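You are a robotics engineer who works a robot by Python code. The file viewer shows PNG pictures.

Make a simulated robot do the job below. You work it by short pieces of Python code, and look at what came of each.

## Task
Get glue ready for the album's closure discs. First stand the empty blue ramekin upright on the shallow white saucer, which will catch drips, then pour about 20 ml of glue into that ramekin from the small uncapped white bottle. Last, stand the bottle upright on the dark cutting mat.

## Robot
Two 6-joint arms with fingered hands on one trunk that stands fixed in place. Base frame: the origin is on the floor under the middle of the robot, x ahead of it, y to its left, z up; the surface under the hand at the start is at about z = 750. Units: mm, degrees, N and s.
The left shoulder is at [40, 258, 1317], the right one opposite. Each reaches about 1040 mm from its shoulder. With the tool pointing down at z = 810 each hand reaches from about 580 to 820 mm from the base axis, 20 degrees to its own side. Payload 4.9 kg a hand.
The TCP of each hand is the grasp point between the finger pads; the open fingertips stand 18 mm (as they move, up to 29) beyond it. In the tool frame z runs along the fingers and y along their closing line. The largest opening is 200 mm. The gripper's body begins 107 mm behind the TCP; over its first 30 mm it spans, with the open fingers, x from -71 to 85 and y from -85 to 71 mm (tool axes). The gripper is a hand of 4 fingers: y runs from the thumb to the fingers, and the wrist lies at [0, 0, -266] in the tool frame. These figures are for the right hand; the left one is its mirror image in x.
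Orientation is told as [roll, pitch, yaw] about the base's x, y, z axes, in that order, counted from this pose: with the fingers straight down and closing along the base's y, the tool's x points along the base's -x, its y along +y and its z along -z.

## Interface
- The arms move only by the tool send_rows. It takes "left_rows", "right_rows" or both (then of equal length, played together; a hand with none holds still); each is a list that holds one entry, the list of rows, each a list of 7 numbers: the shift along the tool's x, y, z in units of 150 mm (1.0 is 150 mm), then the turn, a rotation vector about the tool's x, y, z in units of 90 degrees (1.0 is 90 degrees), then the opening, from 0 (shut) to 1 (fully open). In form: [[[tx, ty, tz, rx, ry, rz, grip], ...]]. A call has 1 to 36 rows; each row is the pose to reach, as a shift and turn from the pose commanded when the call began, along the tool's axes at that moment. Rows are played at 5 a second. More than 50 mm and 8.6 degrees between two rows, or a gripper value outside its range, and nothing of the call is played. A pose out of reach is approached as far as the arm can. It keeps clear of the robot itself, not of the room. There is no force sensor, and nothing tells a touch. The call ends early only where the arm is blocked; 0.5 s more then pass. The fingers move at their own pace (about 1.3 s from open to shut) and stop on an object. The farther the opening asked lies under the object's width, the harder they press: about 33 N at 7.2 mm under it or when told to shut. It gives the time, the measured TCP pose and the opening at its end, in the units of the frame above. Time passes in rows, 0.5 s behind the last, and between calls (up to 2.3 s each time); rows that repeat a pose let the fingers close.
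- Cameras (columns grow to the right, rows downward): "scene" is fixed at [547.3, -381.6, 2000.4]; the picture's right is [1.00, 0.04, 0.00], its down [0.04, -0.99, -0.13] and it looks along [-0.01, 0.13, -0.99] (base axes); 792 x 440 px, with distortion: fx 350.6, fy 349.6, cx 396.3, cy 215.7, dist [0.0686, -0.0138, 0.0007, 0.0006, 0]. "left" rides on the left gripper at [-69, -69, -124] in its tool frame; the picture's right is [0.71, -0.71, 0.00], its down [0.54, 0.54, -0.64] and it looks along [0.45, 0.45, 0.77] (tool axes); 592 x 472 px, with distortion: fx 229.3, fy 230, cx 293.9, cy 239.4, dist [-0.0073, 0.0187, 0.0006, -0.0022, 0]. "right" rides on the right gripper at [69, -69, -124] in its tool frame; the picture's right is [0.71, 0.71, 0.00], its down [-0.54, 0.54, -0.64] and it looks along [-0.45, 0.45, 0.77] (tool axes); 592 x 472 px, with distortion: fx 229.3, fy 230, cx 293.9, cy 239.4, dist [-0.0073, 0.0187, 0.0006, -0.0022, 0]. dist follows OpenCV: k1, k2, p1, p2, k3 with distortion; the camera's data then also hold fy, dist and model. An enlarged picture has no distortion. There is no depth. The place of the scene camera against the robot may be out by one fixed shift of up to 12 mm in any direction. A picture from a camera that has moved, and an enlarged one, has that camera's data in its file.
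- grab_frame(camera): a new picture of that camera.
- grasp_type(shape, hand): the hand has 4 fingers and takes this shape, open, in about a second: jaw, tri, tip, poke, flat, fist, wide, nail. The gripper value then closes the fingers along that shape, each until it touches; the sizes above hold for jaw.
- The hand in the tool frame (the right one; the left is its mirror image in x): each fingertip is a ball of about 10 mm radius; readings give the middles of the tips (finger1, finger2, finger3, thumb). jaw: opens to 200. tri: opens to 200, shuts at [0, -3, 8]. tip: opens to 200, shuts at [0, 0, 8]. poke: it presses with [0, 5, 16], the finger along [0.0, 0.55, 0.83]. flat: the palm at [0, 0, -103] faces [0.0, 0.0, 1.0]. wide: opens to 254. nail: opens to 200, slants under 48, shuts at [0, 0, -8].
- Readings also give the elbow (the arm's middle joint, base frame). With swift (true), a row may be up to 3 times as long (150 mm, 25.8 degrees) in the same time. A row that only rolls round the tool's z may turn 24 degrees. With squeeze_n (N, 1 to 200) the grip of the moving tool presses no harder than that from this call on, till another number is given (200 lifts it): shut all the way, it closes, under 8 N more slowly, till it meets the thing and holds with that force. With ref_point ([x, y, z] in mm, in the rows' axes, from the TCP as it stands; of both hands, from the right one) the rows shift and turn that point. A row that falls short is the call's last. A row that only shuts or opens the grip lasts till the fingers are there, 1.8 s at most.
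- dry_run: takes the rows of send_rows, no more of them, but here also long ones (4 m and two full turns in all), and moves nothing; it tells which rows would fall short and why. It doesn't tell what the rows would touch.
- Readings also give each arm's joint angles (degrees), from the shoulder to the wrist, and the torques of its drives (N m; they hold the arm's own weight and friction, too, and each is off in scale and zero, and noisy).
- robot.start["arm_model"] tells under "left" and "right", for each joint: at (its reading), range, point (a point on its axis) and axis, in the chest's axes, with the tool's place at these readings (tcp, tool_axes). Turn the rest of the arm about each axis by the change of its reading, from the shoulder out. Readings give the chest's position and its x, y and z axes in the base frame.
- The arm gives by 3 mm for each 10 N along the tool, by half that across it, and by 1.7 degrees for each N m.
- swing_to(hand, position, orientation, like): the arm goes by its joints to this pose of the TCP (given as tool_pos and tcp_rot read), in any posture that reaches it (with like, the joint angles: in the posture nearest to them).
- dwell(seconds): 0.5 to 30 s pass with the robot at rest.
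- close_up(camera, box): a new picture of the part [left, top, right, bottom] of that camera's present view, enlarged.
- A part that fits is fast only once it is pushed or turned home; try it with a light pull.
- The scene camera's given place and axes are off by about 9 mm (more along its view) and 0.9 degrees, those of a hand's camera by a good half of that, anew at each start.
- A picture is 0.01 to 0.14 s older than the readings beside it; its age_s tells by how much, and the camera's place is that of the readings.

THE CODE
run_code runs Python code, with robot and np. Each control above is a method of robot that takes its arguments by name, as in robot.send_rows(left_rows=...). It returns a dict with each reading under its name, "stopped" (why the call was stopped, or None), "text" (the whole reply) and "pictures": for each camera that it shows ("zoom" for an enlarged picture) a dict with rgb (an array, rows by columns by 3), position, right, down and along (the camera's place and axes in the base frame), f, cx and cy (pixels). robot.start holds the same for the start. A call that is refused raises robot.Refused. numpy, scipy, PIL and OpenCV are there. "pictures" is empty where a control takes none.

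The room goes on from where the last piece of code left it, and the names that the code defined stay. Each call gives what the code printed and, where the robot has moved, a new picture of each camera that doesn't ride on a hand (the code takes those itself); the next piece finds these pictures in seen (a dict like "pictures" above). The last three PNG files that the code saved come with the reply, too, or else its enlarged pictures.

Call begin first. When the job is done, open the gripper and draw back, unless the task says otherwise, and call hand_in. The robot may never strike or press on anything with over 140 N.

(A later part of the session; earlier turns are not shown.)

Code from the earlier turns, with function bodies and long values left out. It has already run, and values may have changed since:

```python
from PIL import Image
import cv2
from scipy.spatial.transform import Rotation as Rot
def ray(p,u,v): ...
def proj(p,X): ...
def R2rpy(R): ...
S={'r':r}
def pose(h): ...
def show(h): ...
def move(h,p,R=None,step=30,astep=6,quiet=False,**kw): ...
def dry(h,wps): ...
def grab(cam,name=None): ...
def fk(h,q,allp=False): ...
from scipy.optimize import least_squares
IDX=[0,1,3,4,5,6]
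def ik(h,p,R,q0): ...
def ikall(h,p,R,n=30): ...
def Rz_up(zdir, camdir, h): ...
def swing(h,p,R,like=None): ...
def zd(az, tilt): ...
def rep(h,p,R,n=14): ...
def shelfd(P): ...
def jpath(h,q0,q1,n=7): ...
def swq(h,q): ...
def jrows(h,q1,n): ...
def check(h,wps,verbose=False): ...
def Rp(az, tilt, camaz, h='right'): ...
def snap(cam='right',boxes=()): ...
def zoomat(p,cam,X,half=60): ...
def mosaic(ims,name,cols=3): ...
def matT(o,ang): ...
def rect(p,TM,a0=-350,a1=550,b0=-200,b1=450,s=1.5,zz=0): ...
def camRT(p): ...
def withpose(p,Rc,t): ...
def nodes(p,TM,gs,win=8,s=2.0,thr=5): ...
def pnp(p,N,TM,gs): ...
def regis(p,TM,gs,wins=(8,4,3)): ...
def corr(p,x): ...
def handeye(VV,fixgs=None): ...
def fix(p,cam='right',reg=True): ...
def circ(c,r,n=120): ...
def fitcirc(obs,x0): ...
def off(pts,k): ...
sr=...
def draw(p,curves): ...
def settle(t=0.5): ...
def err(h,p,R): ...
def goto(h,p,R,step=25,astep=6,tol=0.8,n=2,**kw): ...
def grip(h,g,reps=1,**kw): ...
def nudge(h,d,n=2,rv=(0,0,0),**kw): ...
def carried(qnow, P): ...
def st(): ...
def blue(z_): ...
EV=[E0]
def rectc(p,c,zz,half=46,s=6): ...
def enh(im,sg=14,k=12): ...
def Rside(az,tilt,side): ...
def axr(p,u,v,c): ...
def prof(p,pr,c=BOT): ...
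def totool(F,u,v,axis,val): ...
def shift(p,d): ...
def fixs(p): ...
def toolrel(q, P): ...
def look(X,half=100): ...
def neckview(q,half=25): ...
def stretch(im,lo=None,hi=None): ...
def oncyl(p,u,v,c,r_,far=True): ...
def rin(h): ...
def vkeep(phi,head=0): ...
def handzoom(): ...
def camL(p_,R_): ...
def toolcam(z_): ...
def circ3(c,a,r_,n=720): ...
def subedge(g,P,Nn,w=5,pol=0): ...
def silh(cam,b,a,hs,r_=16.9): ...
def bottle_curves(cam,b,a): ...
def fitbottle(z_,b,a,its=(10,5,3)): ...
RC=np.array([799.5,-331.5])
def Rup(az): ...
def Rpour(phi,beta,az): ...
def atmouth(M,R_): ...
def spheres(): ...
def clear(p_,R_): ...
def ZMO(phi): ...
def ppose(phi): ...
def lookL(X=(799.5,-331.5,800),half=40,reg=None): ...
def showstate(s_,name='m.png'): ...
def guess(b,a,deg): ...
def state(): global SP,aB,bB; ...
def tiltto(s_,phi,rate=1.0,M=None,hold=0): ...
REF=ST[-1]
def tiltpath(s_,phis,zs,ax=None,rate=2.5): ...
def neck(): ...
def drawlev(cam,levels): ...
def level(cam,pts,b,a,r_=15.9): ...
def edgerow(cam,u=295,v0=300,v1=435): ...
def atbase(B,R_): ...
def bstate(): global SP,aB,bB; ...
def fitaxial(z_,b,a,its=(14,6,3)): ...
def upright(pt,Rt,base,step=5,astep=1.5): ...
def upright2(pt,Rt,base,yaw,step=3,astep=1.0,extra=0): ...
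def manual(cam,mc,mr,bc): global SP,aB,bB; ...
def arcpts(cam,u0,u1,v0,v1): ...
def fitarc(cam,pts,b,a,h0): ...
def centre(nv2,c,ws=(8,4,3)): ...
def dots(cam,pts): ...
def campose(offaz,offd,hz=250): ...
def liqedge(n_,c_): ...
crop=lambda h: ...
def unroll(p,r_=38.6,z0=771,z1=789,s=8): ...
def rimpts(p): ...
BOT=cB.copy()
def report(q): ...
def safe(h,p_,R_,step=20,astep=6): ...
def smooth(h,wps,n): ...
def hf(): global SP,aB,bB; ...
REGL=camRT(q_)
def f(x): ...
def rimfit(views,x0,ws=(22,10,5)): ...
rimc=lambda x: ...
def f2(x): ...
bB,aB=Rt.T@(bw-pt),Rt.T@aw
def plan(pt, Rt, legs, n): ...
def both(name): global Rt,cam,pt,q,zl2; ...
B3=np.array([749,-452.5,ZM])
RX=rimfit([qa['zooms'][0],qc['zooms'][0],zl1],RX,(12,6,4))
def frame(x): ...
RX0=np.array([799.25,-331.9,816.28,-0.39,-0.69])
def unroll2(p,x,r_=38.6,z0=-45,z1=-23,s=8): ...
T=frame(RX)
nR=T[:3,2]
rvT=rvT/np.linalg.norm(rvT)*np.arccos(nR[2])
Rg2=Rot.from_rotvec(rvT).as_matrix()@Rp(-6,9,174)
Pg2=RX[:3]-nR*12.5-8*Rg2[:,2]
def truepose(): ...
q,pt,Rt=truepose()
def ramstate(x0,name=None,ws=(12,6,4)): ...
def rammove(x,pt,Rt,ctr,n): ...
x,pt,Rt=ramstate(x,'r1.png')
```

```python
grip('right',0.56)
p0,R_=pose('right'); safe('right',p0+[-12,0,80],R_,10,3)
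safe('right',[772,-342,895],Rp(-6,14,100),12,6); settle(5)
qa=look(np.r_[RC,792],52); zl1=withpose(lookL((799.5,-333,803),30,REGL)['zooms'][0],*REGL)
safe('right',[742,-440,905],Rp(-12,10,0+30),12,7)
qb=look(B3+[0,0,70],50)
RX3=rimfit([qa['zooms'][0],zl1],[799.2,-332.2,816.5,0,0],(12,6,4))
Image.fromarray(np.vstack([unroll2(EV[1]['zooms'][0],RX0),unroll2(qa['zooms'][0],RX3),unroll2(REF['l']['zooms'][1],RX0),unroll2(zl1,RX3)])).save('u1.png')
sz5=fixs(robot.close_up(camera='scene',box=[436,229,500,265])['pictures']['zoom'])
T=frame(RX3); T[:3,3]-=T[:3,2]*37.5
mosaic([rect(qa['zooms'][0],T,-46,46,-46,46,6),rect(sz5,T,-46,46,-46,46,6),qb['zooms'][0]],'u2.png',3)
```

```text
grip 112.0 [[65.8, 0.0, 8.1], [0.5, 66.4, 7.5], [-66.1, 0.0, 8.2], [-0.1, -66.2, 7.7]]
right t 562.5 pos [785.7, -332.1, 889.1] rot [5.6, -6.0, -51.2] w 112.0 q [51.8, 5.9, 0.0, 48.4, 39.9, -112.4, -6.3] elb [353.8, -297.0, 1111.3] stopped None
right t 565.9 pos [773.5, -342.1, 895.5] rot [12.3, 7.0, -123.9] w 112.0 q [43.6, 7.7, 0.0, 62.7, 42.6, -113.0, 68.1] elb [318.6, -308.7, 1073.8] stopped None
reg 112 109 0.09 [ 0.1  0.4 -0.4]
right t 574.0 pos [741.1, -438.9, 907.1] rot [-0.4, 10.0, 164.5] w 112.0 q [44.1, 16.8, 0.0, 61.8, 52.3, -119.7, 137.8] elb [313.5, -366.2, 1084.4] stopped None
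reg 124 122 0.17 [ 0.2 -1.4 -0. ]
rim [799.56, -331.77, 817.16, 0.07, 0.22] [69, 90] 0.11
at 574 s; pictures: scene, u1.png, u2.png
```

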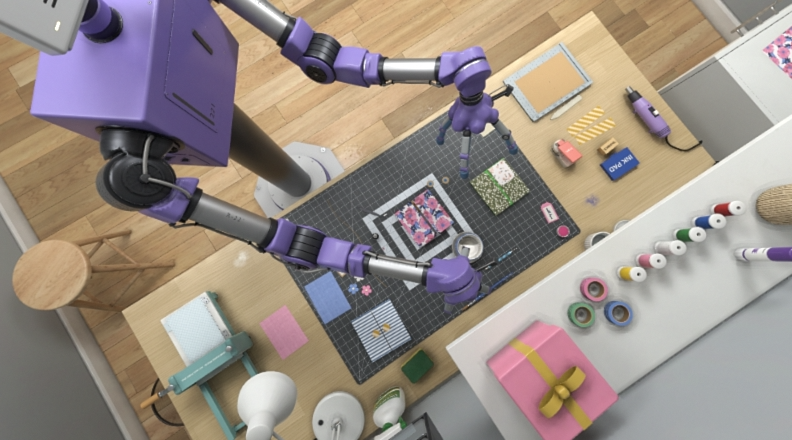

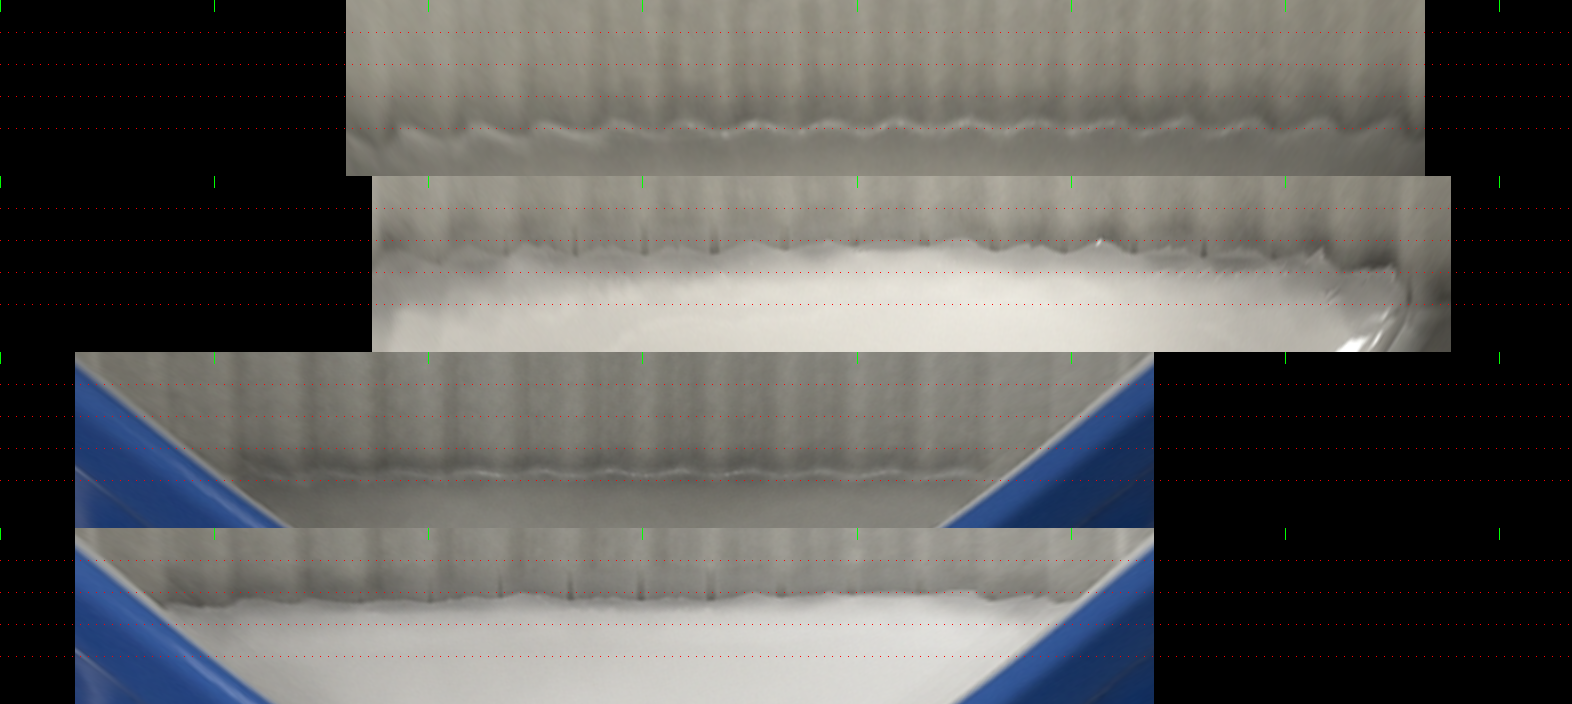

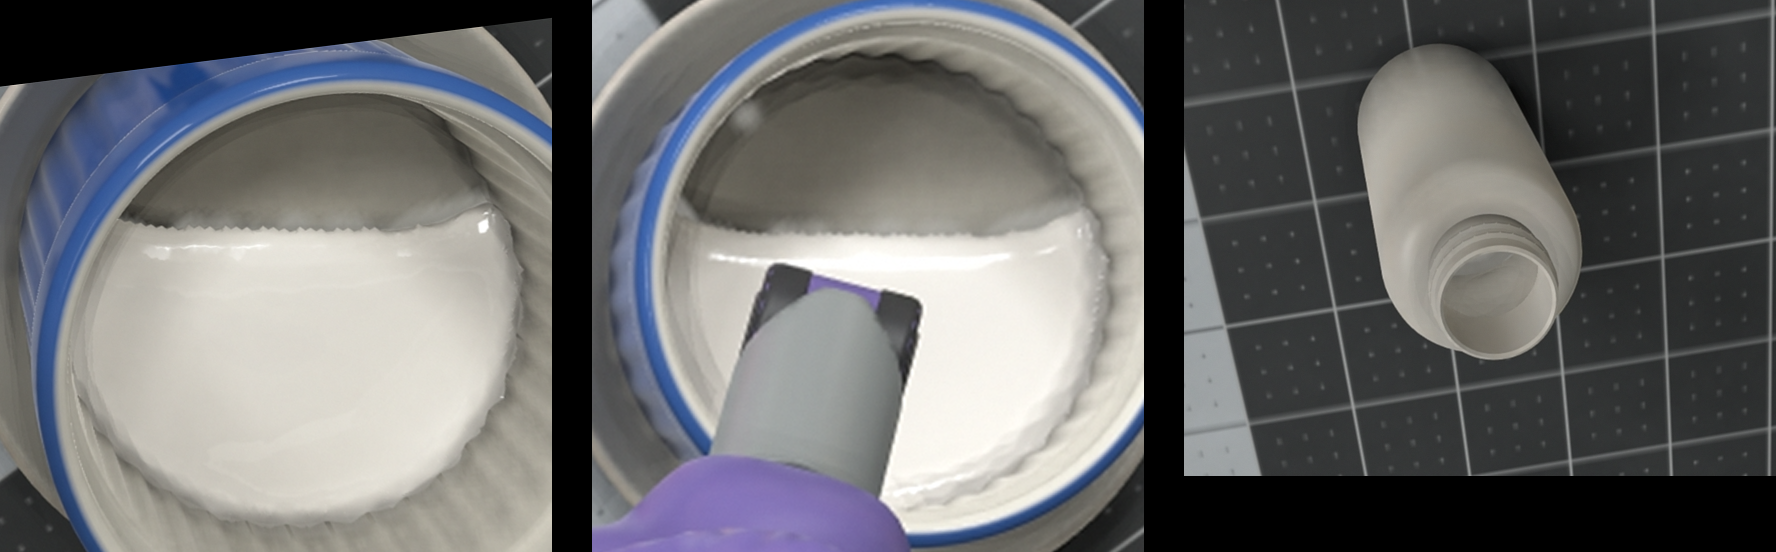

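```python
zb=qb['zooms'][0]; B3=centre(zb,B3,(14,6,3)); BOT=B3.copy()
RC=np.array([799.4,-332.0])
def spheres():
    L=[]
    for d in [(1,0),(0,1),(-1,0),(0,-1)]:
        pts=np.array([[24,7,11.5],[44,-16,14],[67,-50,16],[58,-115,17]],float)
        for i in range(3):
            for s in np.linspace(0,1,5): r_,z_,k=pts[i]+(pts[i+1]-pts[i])*s; L.append([d[0]*r_,d[1]*r_,z_,k])
    for h_ in np.linspace(1,78,12):
        for c in circ3(bB+aB*h_,aB,16.9,16): L.append([*c,0.5])
    for c in circ3(bB+aB*96,aB,9.3,12): L.append([*c,0.5])
    L.append([0,0,-150,74]); L.append([78,-78,-132,26]); return np.array(L)
aB=np.array([0,0,-1.]); bB=np.array([0,0,8+37.]); SP=spheres()
def ZM2(phi): return np.interp(phi,[0,20,40,60,75,82,90],[950,945,932,914,900,894,890])
for paz,caz in [(30,30),(30,120),(35,35),(-35,55)]:
    print('pour az',paz,'cam',caz); Rg3=Rp(-15,5,caz); Pg3=B3+[0,0,37]-8*Rg3[:,2]
    q_,e=ik('right',Pg3,Rg3,[50,20,0,35,50,-95,165-caz]); print('  grasp',np.round(q_[IDX]),round(e))
    for phi,M in [(6,[735,-450,900]),(25,[745,-420,925]),(45,[775,-370,930]),(60,None),(75,None),(82,None),(86,None),(90,None)]:
        R_=Rp(paz if phi>10 else 0,phi,caz); M=np.r_[RC-7*zd(paz,90)[:2],ZM2(phi)] if M is None else M; p_=atmouth(M,R_); q_,e=ik('right',p_,R_,q_); pts=fk('right',q_,True)[2]
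        print('  ',phi,np.round(q_[IDX]),round(e),clear(p_,R_),'wr',np.round(pts[5]),'el',np.round(pts[3]))
```

```text
mouth [748.88, -452.65, 8.69] 87 0.055
pour az 30 cam 30
  grasp [ 51.  15.  35.  39. -98. 123.] 0
   6 [  47.   17.   49.   49. -111.  130.] 0 (np.float64(52.3), np.float64(50.7)) wr [ 713. -450. 1114.] el [ 323. -367. 1096.]
   25 [  38.   21.   64.   64. -100.  128.] 0 (np.float64(26.1), np.float64(78.8)) wr [ 666. -465. 1120.] el [ 279. -392. 1061.]
   45 [ 32.  20.  69.  67. -77. 116.] 0 (np.float64(34.1), np.float64(98.1)) wr [ 644. -446. 1082.] el [ 252. -386. 1035.]
   60 [ 28.  18.  66.  74. -58.  99.] 0 (np.float64(39.1), np.float64(99.1)) wr [ 632. -428. 1021.] el [ 237. -370. 1019.]
   75 [ 26.  17.  60.  98. -46.  70.] 0 (np.float64(21.8), np.float64(85.4)) wr [ 614. -439.  956.] el [ 224. -370. 1010.]
   82 [ 26.  17.  55. 114. -46.  54.] 0 (np.float64(14.6), np.float64(78.4)) wr [ 609. -442.  924.] el [ 227. -367. 1011.]
   86 [ 27.  17.  51. 124. -47.  46.] 0 (np.float64(12.3), np.float64(72.4)) wr [ 608. -443.  907.] el [ 231. -364. 1012.]
   90 [ 28.  16.  47. 133. -50.  38.] 0 (np.float64(10.2), np.float64(63.4)) wr [ 607. -443.  890.] el [ 237. -361. 1015.]
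pour az 30 cam 120
  grasp [ 51.  15.  35.  39. -98.  33.] 0
   6 [  47.   17.   49.   49. -111.   40.] 0 (np.float64(52.3), np.float64(50.7)) wr [ 713. -450. 1114.] el [ 323. -367. 1096.]
   25 [  38.   21.   64.   64. -100.   38.] 0 (np.float64(26.1), np.float64(78.8)) wr [ 666. -465. 1120.] el [ 279. -392. 1061.]
   45 [ 32.  20.  69.  67. -77.  26.] 0 (np.float64(34.1), np.float64(98.1)) wr [ 644. -446. 1082.] el [ 252. -386. 1035.]
   60 [ 28.  17.  66.  74. -58.   9.] 0 (np.float64(39.1), np.float64(99.1)) wr [ 632. -428. 1021.] el [ 237. -370. 1019.]
   75 [ 26.  17.  60.  98. -46. -20.] 0 (np.float64(21.8), np.float64(85.4)) wr [ 614. -439.  956.] el [ 224. -370. 1010.]
   82 [ 26.  17.  55. 114. -46. -36.] 0 (np.float64(14.6), np.float64(78.4)) wr [ 609. -442.  924.] el [ 227. -367. 1011.]
   86 [ 27.  17.  51. 124. -47. -44.] 0 (np.float64(12.3), np.float64(72.4)) wr [ 608. -443.  907.] el [ 231. -364. 1012.]
   90 [ 28.  16.  47. 133. -50. -52.] 0 (np.float64(10.2), np.float64(63.4)) wr [ 607. -443.  890.] el [ 237. -361. 1015.]
pour az 35 cam 35
  grasp [ 51.  15.  35.  39. -98. 118.] 0
   6 [  47.   17.   49.   49. -111.  125.] 0 (np.float64(52.9), np.float64(50.7)) wr [ 713. -450. 1114.] el [ 323. -367. 1096.]
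   25 [  39.   21.   62.   66. -102.  122.] 0 (np.float64(25.8), np.float64(78.8)) wr [ 671. -472. 1120.] el [ 283. -394. 1066.]
   45 [ 33.  21.  66.  72. -80. 111.] 0 (np.float64(34.1), np.float64(98.1)) wr [ 651. -457. 1082.] el [ 259. -389. 1042.]
   60 [ 30.  18.  62.  80. -63.  93.] 0 (np.float64(39.1), np.float64(99.1)) wr [ 641. -443. 1021.] el [ 248. -375. 1028.]
   75 [ 29.  18.  55. 104. -53.  67.] 0 (np.float64(21.8), np.float64(85.4)) wr [ 624. -455.  956.] el [ 238. -375. 1021.]
   82 [ 29.  18.  49. 118. -54.  53.] 0 (np.float64(14.6), np.float64(78.4)) wr [ 620. -458.  924.] el [ 243. -372. 1022.]
   86 [ 30.  17.  45. 126. -55.  46.] 0 (np.float64(12.3), np.float64(72.4)) wr [ 618. -459.  907.] el [ 248. -369. 1025.]
   90 [ 32.  17.  41. 134. -59.  40.] 0 (np.float64(10.2), np.float64(63.4)) wr [ 618. -459.  890.] el [ 256. -366. 1030.]
pour az -35 cam 55
  grasp [ 51.  15.  35.  39. -98.  98.] 0
   6 [  47.   17.   49.   49. -111.  105.] 0 (np.float64(58.3), np.float64(50.7)) wr [ 713. -450. 1114.] el [ 323. -367. 1096.]
   25 [  36.   12.   70.   29. -102.  106.] 0 (np.float64(52.3), np.float64(78.8)) wr [ 671. -368. 1120.] el [ 281. -334. 1040.]
   45 [ 31.   3.  74.  -0. -80. 104.] 0 (np.float64(42.1), np.float64(98.1)) wr [ 651. -283. 1082.] el [ 258. -276. 1012.]
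   60 [ 28.  -4.  70. -29. -60. 110.] 0 (np.float64(39.1), np.float64(99.1)) wr [ 641. -221. 1021.] el [ 243. -233. 1003.]
   75 [ 25.  -5.  64. -59. -46. 129.] 0 (np.float64(21.8), np.float64(85.4)) wr [ 624. -209.  956.] el [ 227. -226.  993.]
   82 [ 25.  -5.  60. -77. -43. 145.] 0 (np.float64(14.6), np.float64(78.4)) wr [ 620. -206.  924.] el [ 227. -226.  993.]
   86 [ 25.  -5.  56. -87. -44. 154.] 0 (np.float64(12.3), np.float64(72.4)) wr [ 618. -205.  907.] el [ 229. -226.  995.]
   90 [ 26.  -5.  53. -96. -46. 164.] 0 (np.float64(10.2), np.float64(63.4)) wr [ 618. -205.  890.] el [ 234. -227.  998.]
at 574 s; pictures: none, as the robot has not moved
```

```python
PAZ=30; Rg3=Rp(-15,5,30); Pg3=B3+[0,0,37]-8*Rg3[:,2]
grip('right',0.32,squeeze_n=5)
safe('right',Pg3+[0,0,85]+[-3,1,0],Rg3,8,3)
def truepose():
    p=grab('right'); p['zooms']=[robot.close_up(camera='right',box=[194,172,394,332])['pictures']['zoom']]; q=fix(p); _,pt,Rt=toolrel(q,BOT); return q,pt,Rt
q,pt,Rt=truepose(); print(pt-Pg3)
nudge('right',Pg3+[0,0,40]-pt,n=6); q,pt,Rt=truepose(); print(pt-Pg3)
nudge('right',Pg3+[0,0,6]-pt,n=5); q,pt,Rt=truepose(); print(pt-Pg3)
nudge('right',Pg3-pt,n=2); q,pt,Rt=truepose(); print(pt-Pg3)
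bB,aB=Rt.T@(B3-pt),Rt.T@np.array([0,0,1.])
mosaic([q,draw(q['zooms'][0],bottle_curves(q['zooms'][0],B3,np.array([0,0,1.])))],'t1.png',2)
```

```text
grip 65.3 [[42.8, 0.3, 8.1], [-0.1, 42.0, 7.2], [-41.4, -0.7, 8.0], [0.4, -41.7, 8.1]]
right t 578.0 pos [745.2, -451.6, 880.4] rot [-0.2, 4.9, 165.0] w 65.3 q [49.6, 16.7, 0.0, 49.1, 49.6, -116.5, 132.9] elb [332.1, -363.9, 1109.4] stopped None
reg 103 100 0.18 [ 1.6 -0.4 -0.1]
[-2.7 -0.2 83.8]
right t 580.1 pos [748.3, -451.7, 838.3] rot [-0.2, 4.9, 165.0] w 65.3 q [50.1, 15.8, 0.0, 42.3, 44.1, -107.3, 127.5] elb [334.1, -360.1, 1110.1] stopped None
reg 93 91 0.16 [ 0.9 -0.3  0.9]
[ 0.8  0.7 41. ]
right t 582.0 pos [749.0, -453.2, 803.7] rot [-0.2, 4.9, 165.0] w 65.3 q [51.0, 15.3, 0.0, 35.7, 40.1, -99.6, 123.2] elb [340.5, -357.6, 1116.1] stopped None
reg 75 75 0.17 [-0.7 -0.7 -0.2]
[ 1.1 -0.   6.1]
right t 583.3 pos [746.7, -452.6, 797.3] rot [-0.2, 5.0, 165.0] w 65.3 q [50.7, 15.3, 0.0, 35.4, 39.8, -98.7, 122.8] elb [338.4, -357.4, 1114.3] stopped None
reg 72 71 0.18 [ 0.4  0.5 -0.1]
[-0.8 -0.2 -0.4]
at 583 s; pictures: scene, t1.png
```

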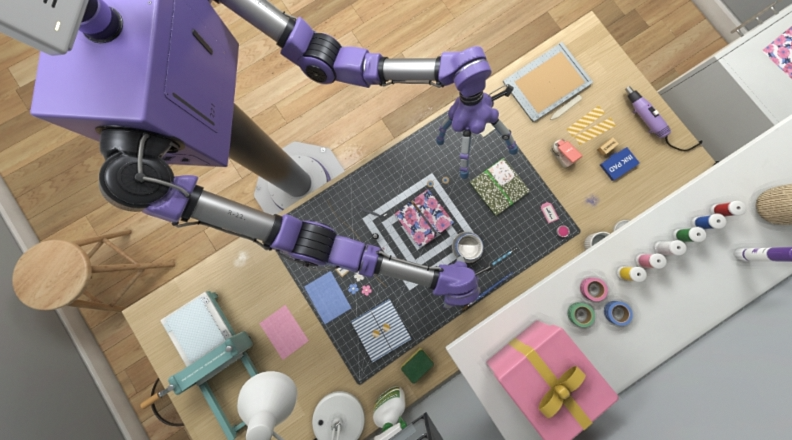

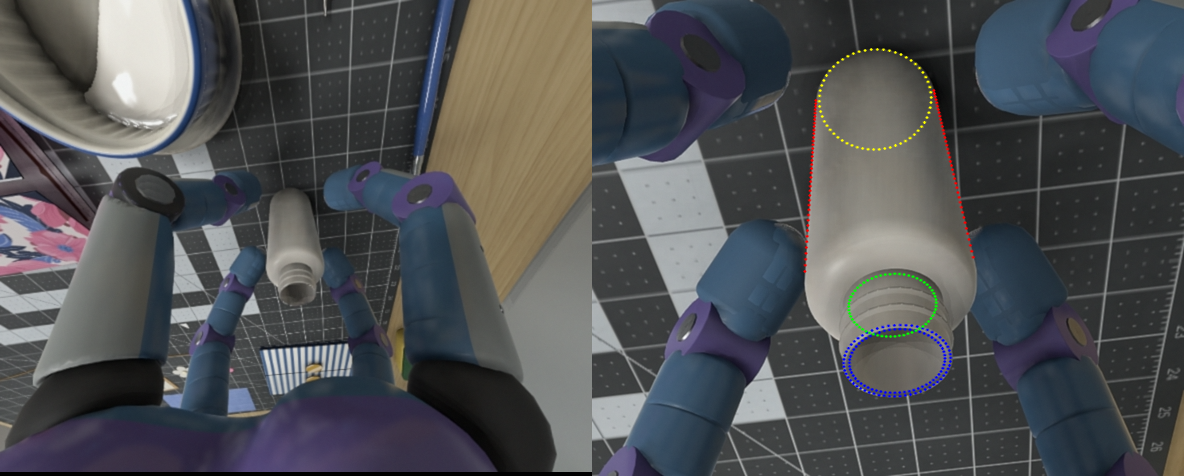

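```python
def fittop(z_,b,a,its=(9,5,3)):
    cam=toolcam(z_); g=cv2.GaussianBlur(z_['rgb'].astype(np.float32)[...,0],(0,0),0.8); x=np.zeros(5)
    def unpack(x):
        aa=a+np.array([x[3],x[4],0])/50; aa/=np.linalg.norm(aa); return b+a*50+x[:3]-aa*50,aa
    for w in its:
        bb,aa=unpack(x); obs=[]
        def ring(h_,r_,sel,pol):
            P=proj(cam,circ3(bb+aa*h_,aa,r_,120)); Nn=P-P.mean(0); Nn/=np.linalg.norm(Nn,axis=1)[:,None]; m=sel(Nn); return subedge(g,P[m],Nn[m],w,pol)
        obs.append(('c',96,9.28,ring(96,9.28,lambda N:N[:,1]>0.45,0)))
        obs.append(('c',1.0,16.0,ring(1.0,16.0,lambda N:N[:,1]<-0.8,0)))
        s_=silh(cam,bb,aa,np.linspace(45,73,24))
        for k in range(2):
            P=proj(cam,s_[:,k]); sg=np.sign(P[:,0].mean()-proj(cam,bb+aa*60)[0,0]); obs.append(('s',0,0,subedge(g,P,np.tile([sg,0.],(len(P),1)),w,-1)))
        def f(x):
            bb,aa=unpack(x); out=[]
            for kind,h_,r_,pts in obs:
                for u,v in pts:
                    o,d=ray(cam,u,v)
                    if kind=='c': c=bb+aa*h_; P=o+d*((c-o)@aa)/(d@aa); out.append(np.linalg.norm(P-c)-r_)
                    else: n_=np.cross(d,aa); out.append(abs((o-bb)@n_)/np.linalg.norm(n_)-16.9)
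            ctr=bb+aa*((7-bb[2])/aa[2])-CTR0   # the axis stays in the ring of fingertips
            return np.r_[out,ctr[:2]*0.3]
        s=least_squares(f,x,loss='soft_l1',f_scale=0.15); x=s.x
    bb,aa=unpack(x); n=[len(o[3]) for o in obs]; med=np.median(np.abs(s.fun))
    print('n',n,'med',med.round(3),'base',bb,'mouth',bb+96*aa,'axis deg',aa[:2]*57.3); return bb,aa,(min(n)>=8 and med<0.15)
CTR0=bB+aB*((7-bB[2])/aB[2]); print(CTR0,aB*57.3)
fittop(q['zooms'][0],bB,aB)
grip('right',0.0,reps=3,squeeze_n=5); grip('right',0.0,reps=2,squeeze_n=12)
q,pt,Rt=truepose(); bB,aB,ok=fittop(q['zooms'][0],bB,aB); qA=q
nudge('right',[0,0,7],n=3); settle(2)
q,pt,Rt=truepose(); bB,aB,ok=fittop(q['zooms'][0],bB,aB); SP=spheres(); print(ok)
cam=toolcam(q['zooms'][0]); bw,aw=pt+Rt@bB,Rt@aB; zl2=withpose(lookL(bw+aw*48,34,REGL)['zooms'][0],*REGL)
mosaic([qA['zooms'][0],draw(cam,bottle_curves(cam,bB,aB)),draw(zl2,bottle_curves(zl2,bw,aw))],'t2.png',3)
```

```text
[ 0.8 -0.4  7. ] [  5.   -0.1 -57.1]
n [36, 21, 24, 24] med 0.035 base [-2.1 -0.4 44.1] mouth [  6.   -0.6 -51.5] axis deg [ 4.9 -0.1]
grip 25.7 [[26.1, 0.9, 8.3], [-0.1, 26.2, 6.9], [-21.2, -0.4, 8.9], [0.0, -20.4, 7.9]]
grip 25.7 [[25.8, 1.9, 7.3], [-0.2, 24.8, 7.6], [-21.2, -0.4, 8.9], [0.0, -20.4, 7.9]]
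reg 65 64 0.17 [ 0.4  0.6 -0. ]
n [35, 22, 13, 24] med 0.122 base [ 0.3  3.3 43.2] mouth [  5.8   0.4 -52.6] axis deg [ 3.3 -1.7]
right t 589.1 pos [746.1, -453.6, 803.9] rot [-0.2, 4.9, 165.0] w 25.7 q [50.0, 15.5, 0.0, 37.4, 40.8, -100.6, 123.8] elb [335.6, -358.3, 1109.3] stopped None
reg 65 62 0.18 [ 0.7 -1.6  0.7]
n [34, 21, 24, 24] med 0.029 base [ 0.   3.  43.8] mouth [  4.9   3.4 -52.1] axis deg [2.9 0.2]
True
at 591 s; pictures: scene, t2.png
```

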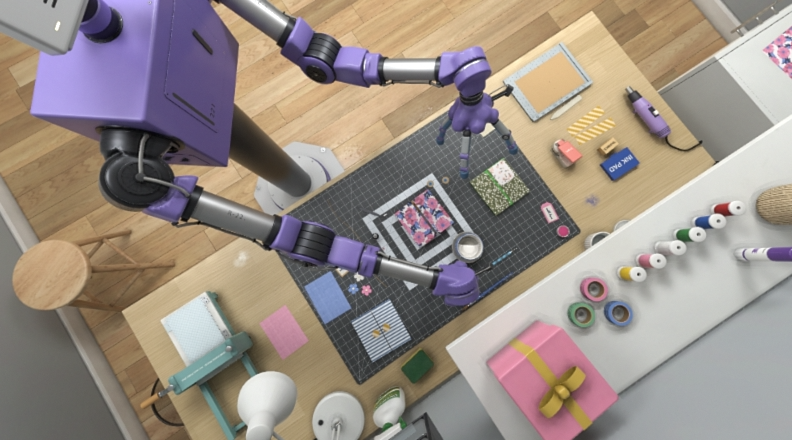

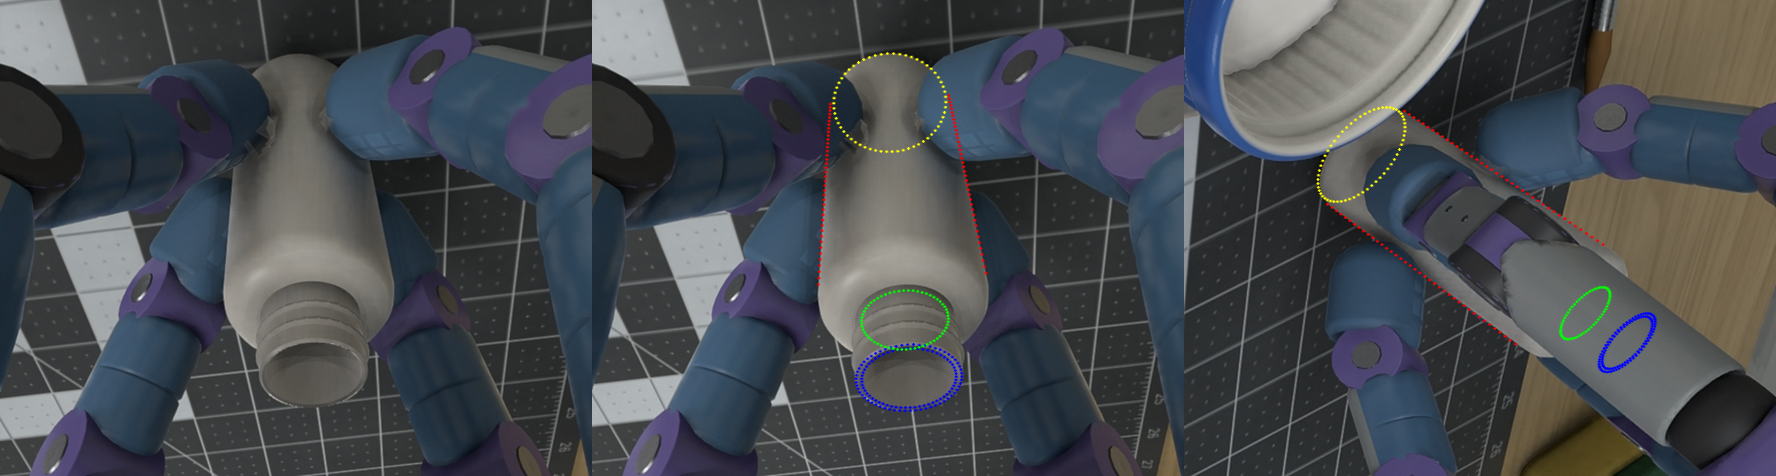

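```python
CTR0=np.array([2.0,2.6,7])
def tstate(name=None):
    global bB,aB,SP
    q,pt,Rt=truepose(); b2,a2,ok=fittop(q['zooms'][0],bB,aB); slip=np.degrees(np.arccos(min(1,a2@aB))); 
    if ok: bB,aB=b2,a2; SP=spheres()
    bw,aw=pt+Rt@bB,Rt@aB; ph=np.degrees(np.arccos(aw[2]))
    print('t',S['r']['clock'],'ok',ok,'slip %.1f'%slip,'tilt %.2f'%ph,'mouth',bw+96*aw,'clear',clear(pt,Rt),S['r']['right_fingertips'])
    s_=dict(r=q,pt=pt,Rt=Rt,b=bw,a=aw,phi=ph,ok=ok and slip<4)
    if name:
        pl=lookL((bw+aw*70+np.r_[RC,810])/2,60,REGL); zoomat(pl,'left',np.r_[RC,803],28); zz=[withpose(z_,*REGL) for z_ in pl['zooms']]; s_['l']=zz; cam=toolcam(q['zooms'][0])
        mosaic([q,draw(cam,bottle_curves(cam,bB,aB)),draw(zz[0],bottle_curves(zz[0],bw,aw)),zz[1]],name,2)
    return s_
R_=Rp(0,6,30); smooth('right',[(atmouth([737,-450,895],R_),R_)],14); s_=tstate(); assert s_['ok']
wps=[(atmouth(M,Rp(PAZ,ph,30)),Rp(PAZ,ph,30)) for ph,M in [(25,[742,-428,925]),(45,[755,-395,935])]]
print([clear(*w) for w in wps]); smooth('right',wps,30); s_=tstate('t1.png')
```

```text
right t 594.6 pos [737.6, -443.7, 841.1] rot [-1.4, 5.8, 164.8] w 26.3 q [45.9, 16.4, 0.0, 49.7, 48.1, -110.6, 130.3] elb [317.8, -363.5, 1090.1] stopped None
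reg 83 79 0.19 [ 0.4 -0.3  0.4]
n [35, 21, 24, 23] med 0.011 base [ 0.1  3.  43.7] mouth [  4.7   3.4 -52.2] axis deg [2.7 0.3]
t 594.6 ok True slip 0.2 tilt 3.58 mouth [ 737.4 -447.9  893.9] clear (np.float64(43.5), np.float64(45.0)) [[25.8, 1.9, 7.3], [-0.6, 26.2, 8.1], [-21.2, -0.4, 8.9], [0.0, -19.5, 8.0]]
[(np.float64(30.4), np.float64(78.1)), (np.float64(37.5), np.float64(101.4))]
right t 601.6 pos [782.2, -371.9, 899.8] rot [-35.3, 30.3, 155.3] w 25.9 q [27.9, 23.7, 0.0, 73.5, 71.1, -78.3, 117.4] elb [228.2, -407.3, 1032.2] stopped None
reg 180 179 0.13 [ 0.8 -1.6  1. ]
n [35, 16, 24, 24] med 0.016 base [ 0.1  3.  44. ] mouth [  5.1   3.3 -51.9] axis deg [3.  0.2]
t 601.6 ok True slip 0.3 tilt 43.32 mouth [ 755.2 -395.6  937.5] clear (np.float64(40.0), np.float64(103.9)) [[25.8, 1.9, 7.3], [0.1, 24.8, 7.8], [-21.4, -0.7, 7.9], [0.0, -19.5, 8.0]]
at 604 s; pictures: scene, t1.png
```

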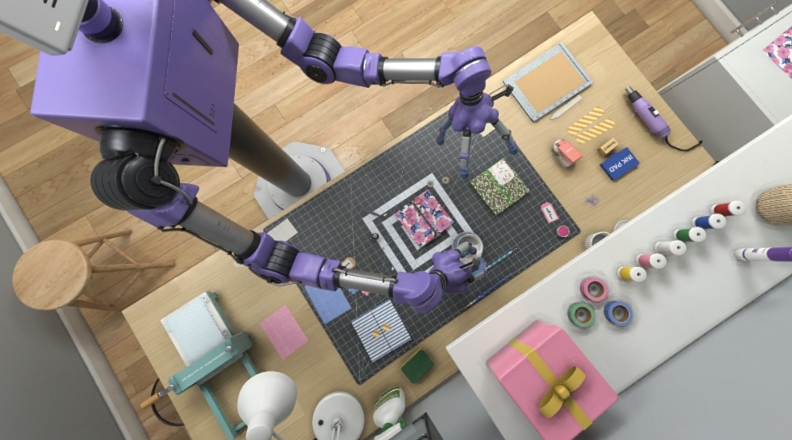

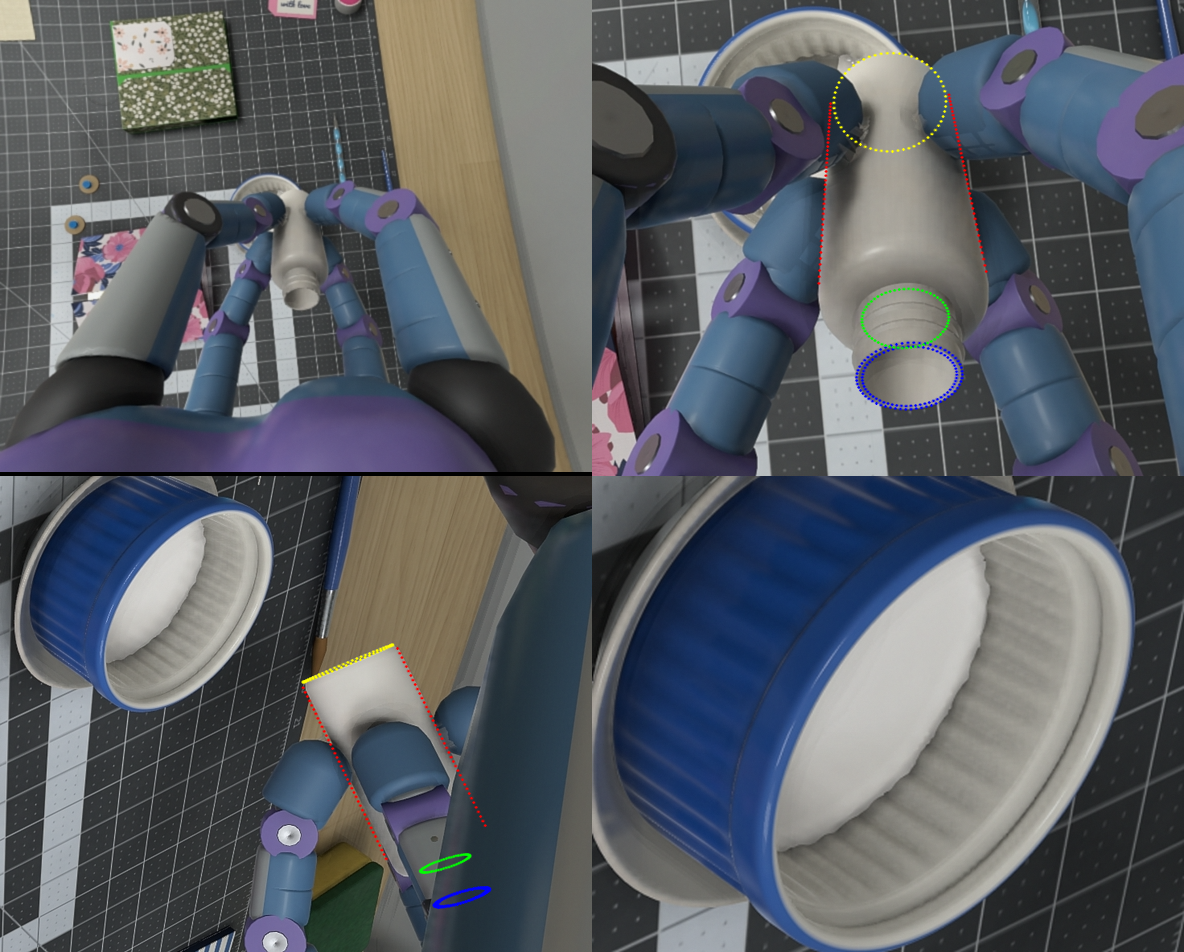

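```python
np.set_printoptions(precision=2,suppress=True)
MXY=RC-7*zd(30,90)[:2]
print(MXY, zd(30,90))
def wp(phi,M=None):
    R_=Rp(PAZ,phi,30); M=np.r_[MXY,ZM2(phi)] if M is None else M
    return (atmouth(M,R_),R_)
for phi in (45,55,62,70,78,84,87):
    p_,R_=wp(phi); print(phi,p_,clear(p_,R_))
smooth('right',[wp(52,np.r_[(MXY+[755,-396])/2,930]),wp(62)],24)
s_=tstate('u62.png'); print(s_['ok'])
```

```text
[ 793.34 -335.5 ] [ 0.87  0.5  -0.  ]
45 [ 821.36 -312.43  889.92] (np.float64(29.7), np.float64(93.7))
55 [ 826.54 -309.44  887.71] (np.float64(33.6), np.float64(95.0))
62 [ 829.52 -307.72  886.66] (np.float64(35.9), np.float64(97.2))
70 [ 832.21 -306.17  885.74] (np.float64(25.8), np.float64(89.8))
78 [ 834.08 -305.09  885.41] (np.float64(17.0), np.float64(80.9))
84 [ 834.93 -304.6   886.33] (np.float64(11.9), np.float64(75.5))
87 [ 835.17 -304.46  887.53] (np.float64(10.3), np.float64(68.8))
right t 611.7 pos [832.1, -309.4, 885.8] rot [-52.5, 38.5, 145.8] w 25.9 q [27.7, 17.2, 0.0, 65.4, 75.8, -56.6, 96.0] elb [235.7, -369.8, 1015.1] stopped None
reg 111 111 0.14 [-0.21 -0.69  1.  ]
n [35, 21, 24, 24] med 0.006 base [-0.03  2.91 44.01] mouth [  5.16   3.41 -51.85] axis deg [3.1 0.3]
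t 611.7 ok True slip 0.1 tilt 59.62 mouth [ 795.87 -337.02  912.09] clear (np.float64(36.0), np.float64(96.6)) [[25.8, 1.9, 7.3], [0.1, 24.8, 7.8], [-21.4, -0.7, 7.9], [0.0, -19.5, 8.0]]
True
at 612 s; pictures: scene, u62.png
```

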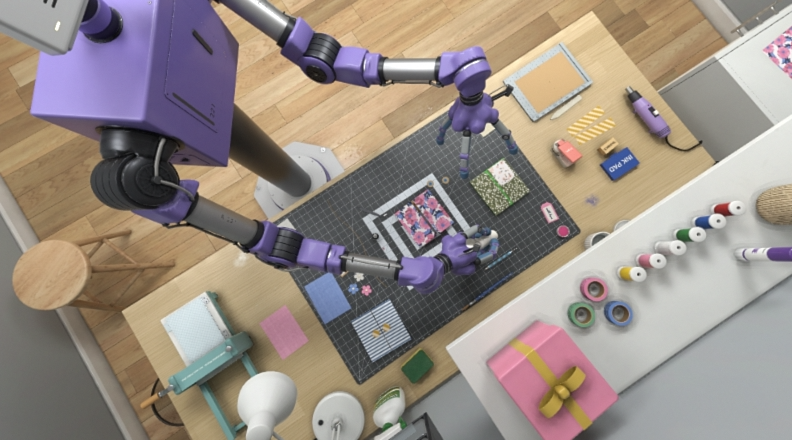

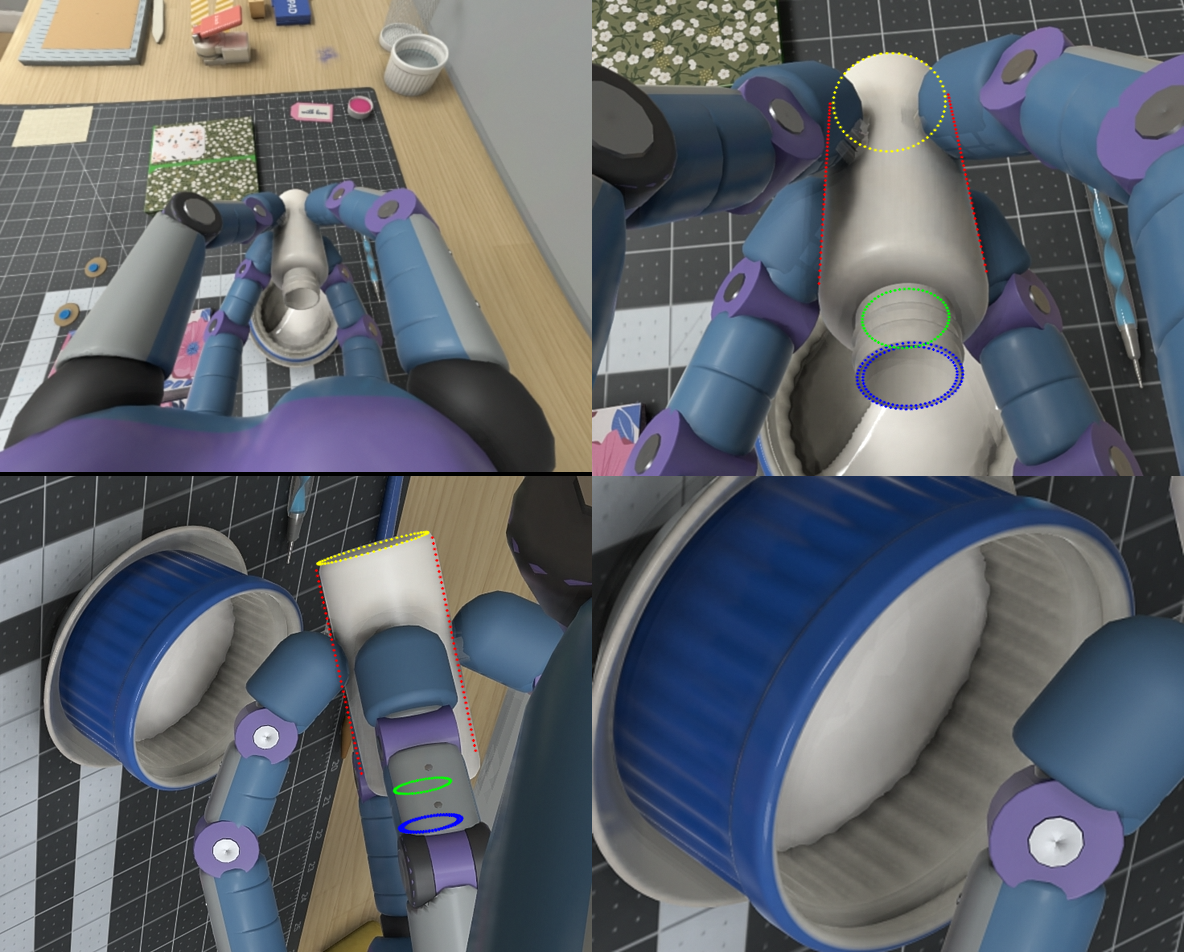

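```python
print(np.linalg.norm((s_['b']+96*s_['a'])[:2]-RC))
tiltto(s_,74.5,rate=0.8,M=np.r_[MXY,ZM2(76.5)],hold=2)
s_=tstate('u75.png'); print(s_['ok'])
```

```text
6.132897592094943
right t 616.0 pos [831.9, -303.2, 884.9] rot [-71.6, 42.5, 133.5] w 25.9 q [25.2, 17.1, 0.0, 59.4, 101.6, -46.4, 67.8] elb [219.2, -368.8, 1008.2] stopped None
reg 90 90 0.14 [ 0.89 -1.51  0.1 ]
n [36, 22, 24, 24] med 0.023 base [-0.18  3.2  44.63] mouth [  5.13   3.23 -51.23] axis deg [3.17 0.01]
t 616.0 ok True slip 0.3 tilt 74.38 mouth [ 792.87 -334.49  898.13] clear (np.float64(17.2), np.float64(81.2)) [[25.8, 1.9, 7.3], [0.1, 24.8, 7.8], [-21.4, -0.7, 7.9], [0.0, -19.5, 8.0]]
True
at 618 s; pictures: scene, u75.png
```

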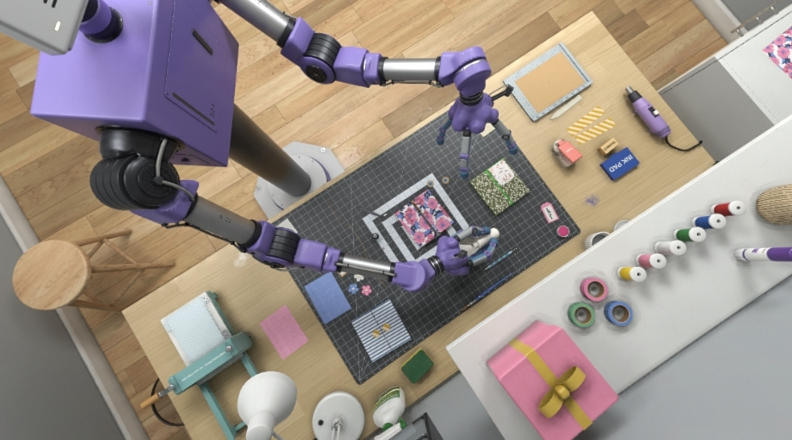

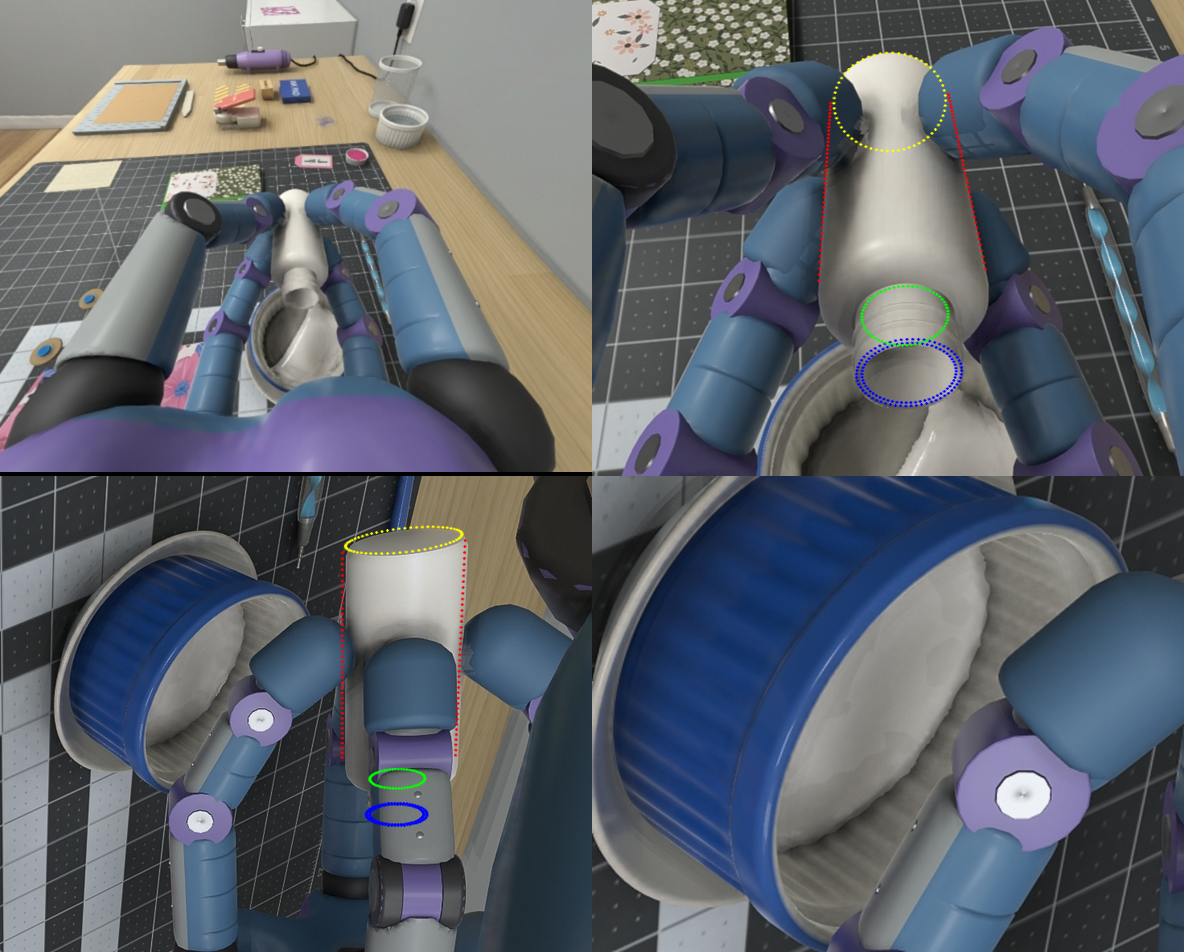

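```python
tiltto(s_,81.0,rate=0.5,M=np.r_[MXY,ZM2(83)],hold=2)
s_=tstate('u81.png'); print(s_['ok'])
def neck(name,s_):
    m=s_['b']+96*s_['a']
    z1=robot.close_up(camera='right',box=[262,262,342,326])['pictures']['zoom']
    z2=robot.close_up(camera='right',box=[232,275,372,387])['pictures']['zoom']
    mosaic([z1,z2],name,2); return z1,z2
N81=neck('n81.png',s_)
```

```text
right t 621.6 pos [834.3, -305.4, 886.4] rot [-80.8, 43.5, 127.1] w 25.9 q [25.9, 16.6, 0.0, 54.0, 117.4, -46.7, 52.3] elb [228.4, -364.5, 1008.4] stopped None
reg 70 70 0.15 [ 1.13 -1.   -0.28]
n [26, 21, 24, 24] med 0.041 base [ 0.03  3.28 44.52] mouth [  5.02   3.11 -51.35] axis deg [ 2.98 -0.1 ]
t 621.6 ok True slip 0.2 tilt 81.21 mouth [ 793.25 -335.51  893.41] clear (np.float64(11.6), np.float64(75.5)) [[25.8, 1.9, 7.3], [0.1, 24.8, 7.8], [-21.4, -0.7, 7.9], [0.0, -19.5, 8.0]]
True
at 624 s; pictures: scene, u81.png, n81.png
```

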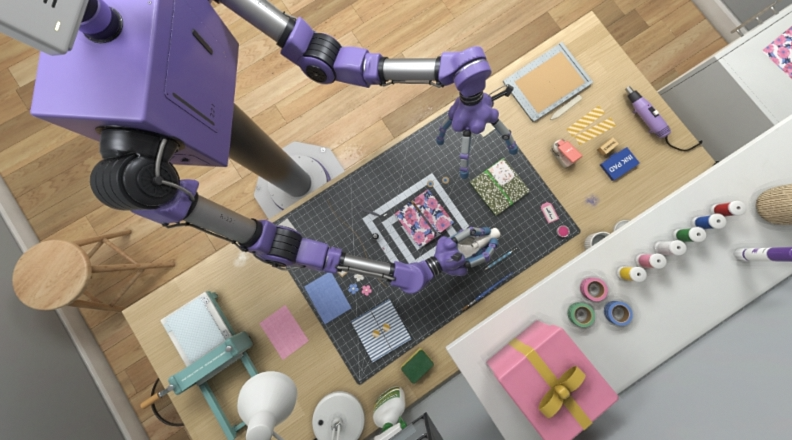

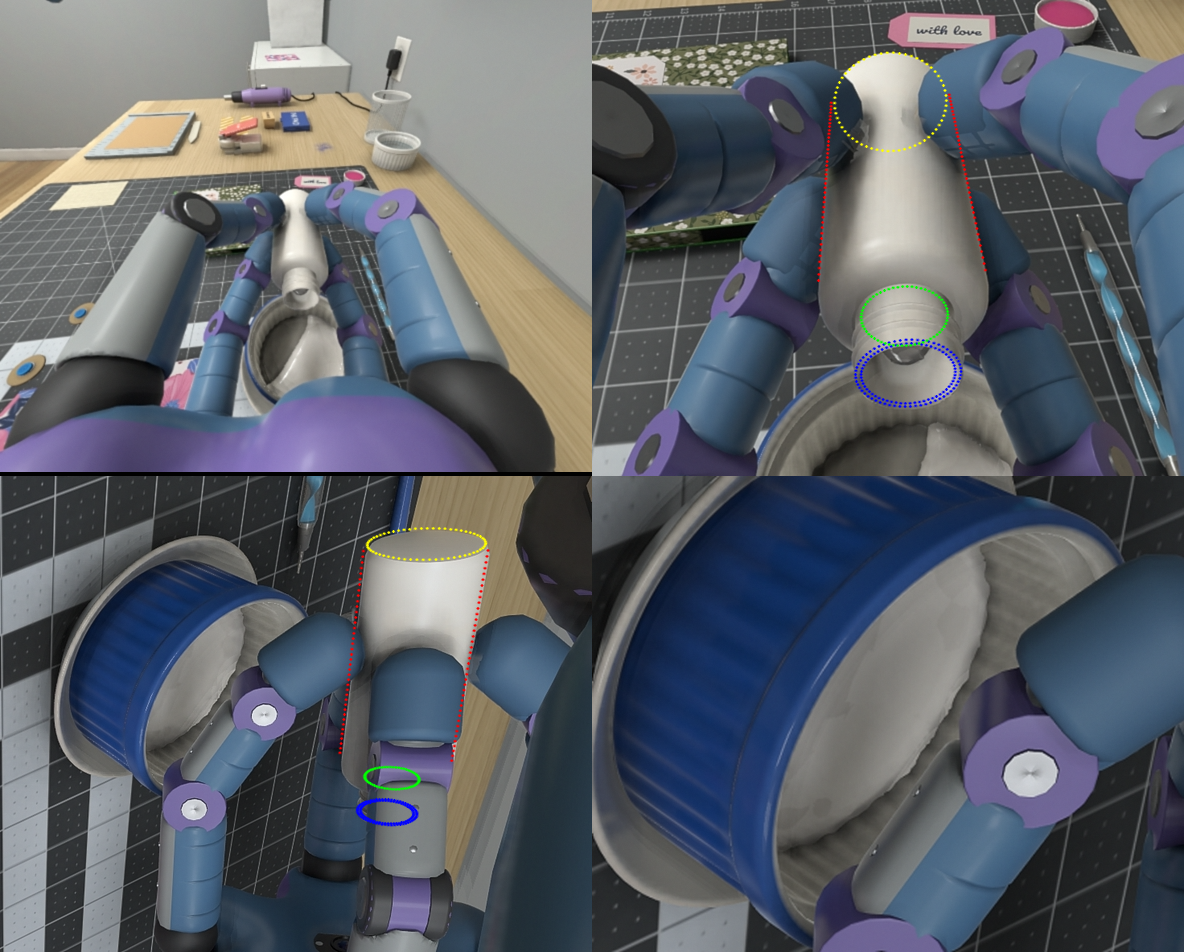

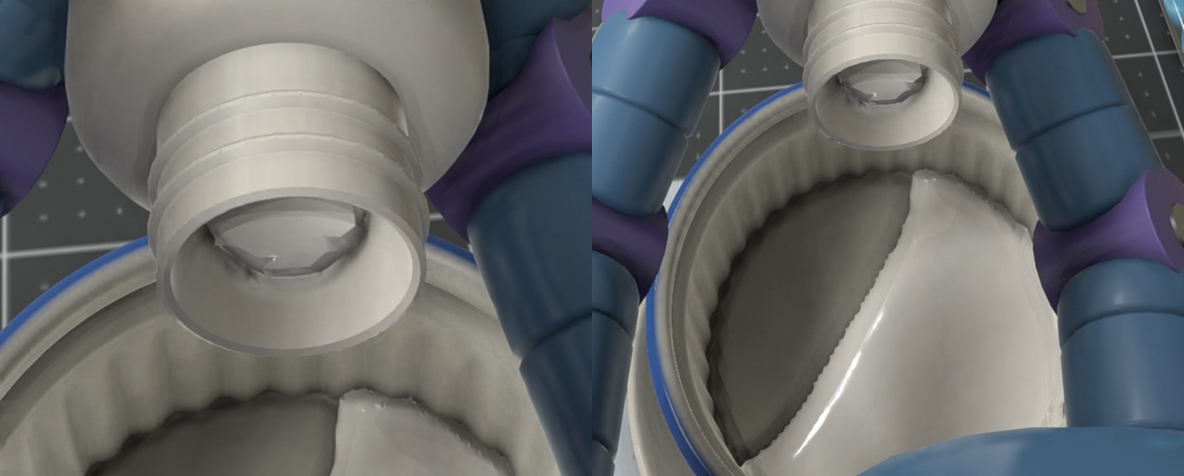

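```python
tiltto(s_,84.0,rate=0.4,M=np.r_[MXY,893.5],hold=2)
FR=[]
def snap():
    r_=robot.close_up(camera='right',box=[232,275,372,387]); z=r_['pictures']['zoom']; FR.append((r_.get('clock'),z)); return z
zs=[]
for i in range(6):
    zs.append(snap()); settle(1.0); print(S['r']['clock'])
mosaic(zs,'f84.png',3)
s_=tstate('u84.png'); print(s_['ok'])
```

```text
right t 625.5 pos [834.3, -302.9, 886.8] rot [-84.2, 43.9, 124.8] w 25.9 q [26.2, 16.3, 0.0, 52.2, 123.0, -47.6, 47.5] elb [225.6, -364.8, 1008.8] stopped None
626.6
627.6
628.6
629.6
630.6
631.6
reg 70 68 0.16 [ 1.16 -0.72  0.45]
n [19, 19, 24, 24] med 0.028 base [-0.65  3.71 45.81] mouth [  5.29   2.92 -50.01] axis deg [ 3.55 -0.48]
t 631.6 ok True slip 0.7 tilt 83.02 mouth [ 794.16 -334.26  893.06] clear (np.float64(10.9), np.float64(72.2)) [[25.8, 1.9, 7.3], [0.1, 24.8, 7.8], [-21.4, -0.7, 7.9], [0.0, -19.5, 8.0]]
True
at 635 s; pictures: scene, f84.png, u84.png
```

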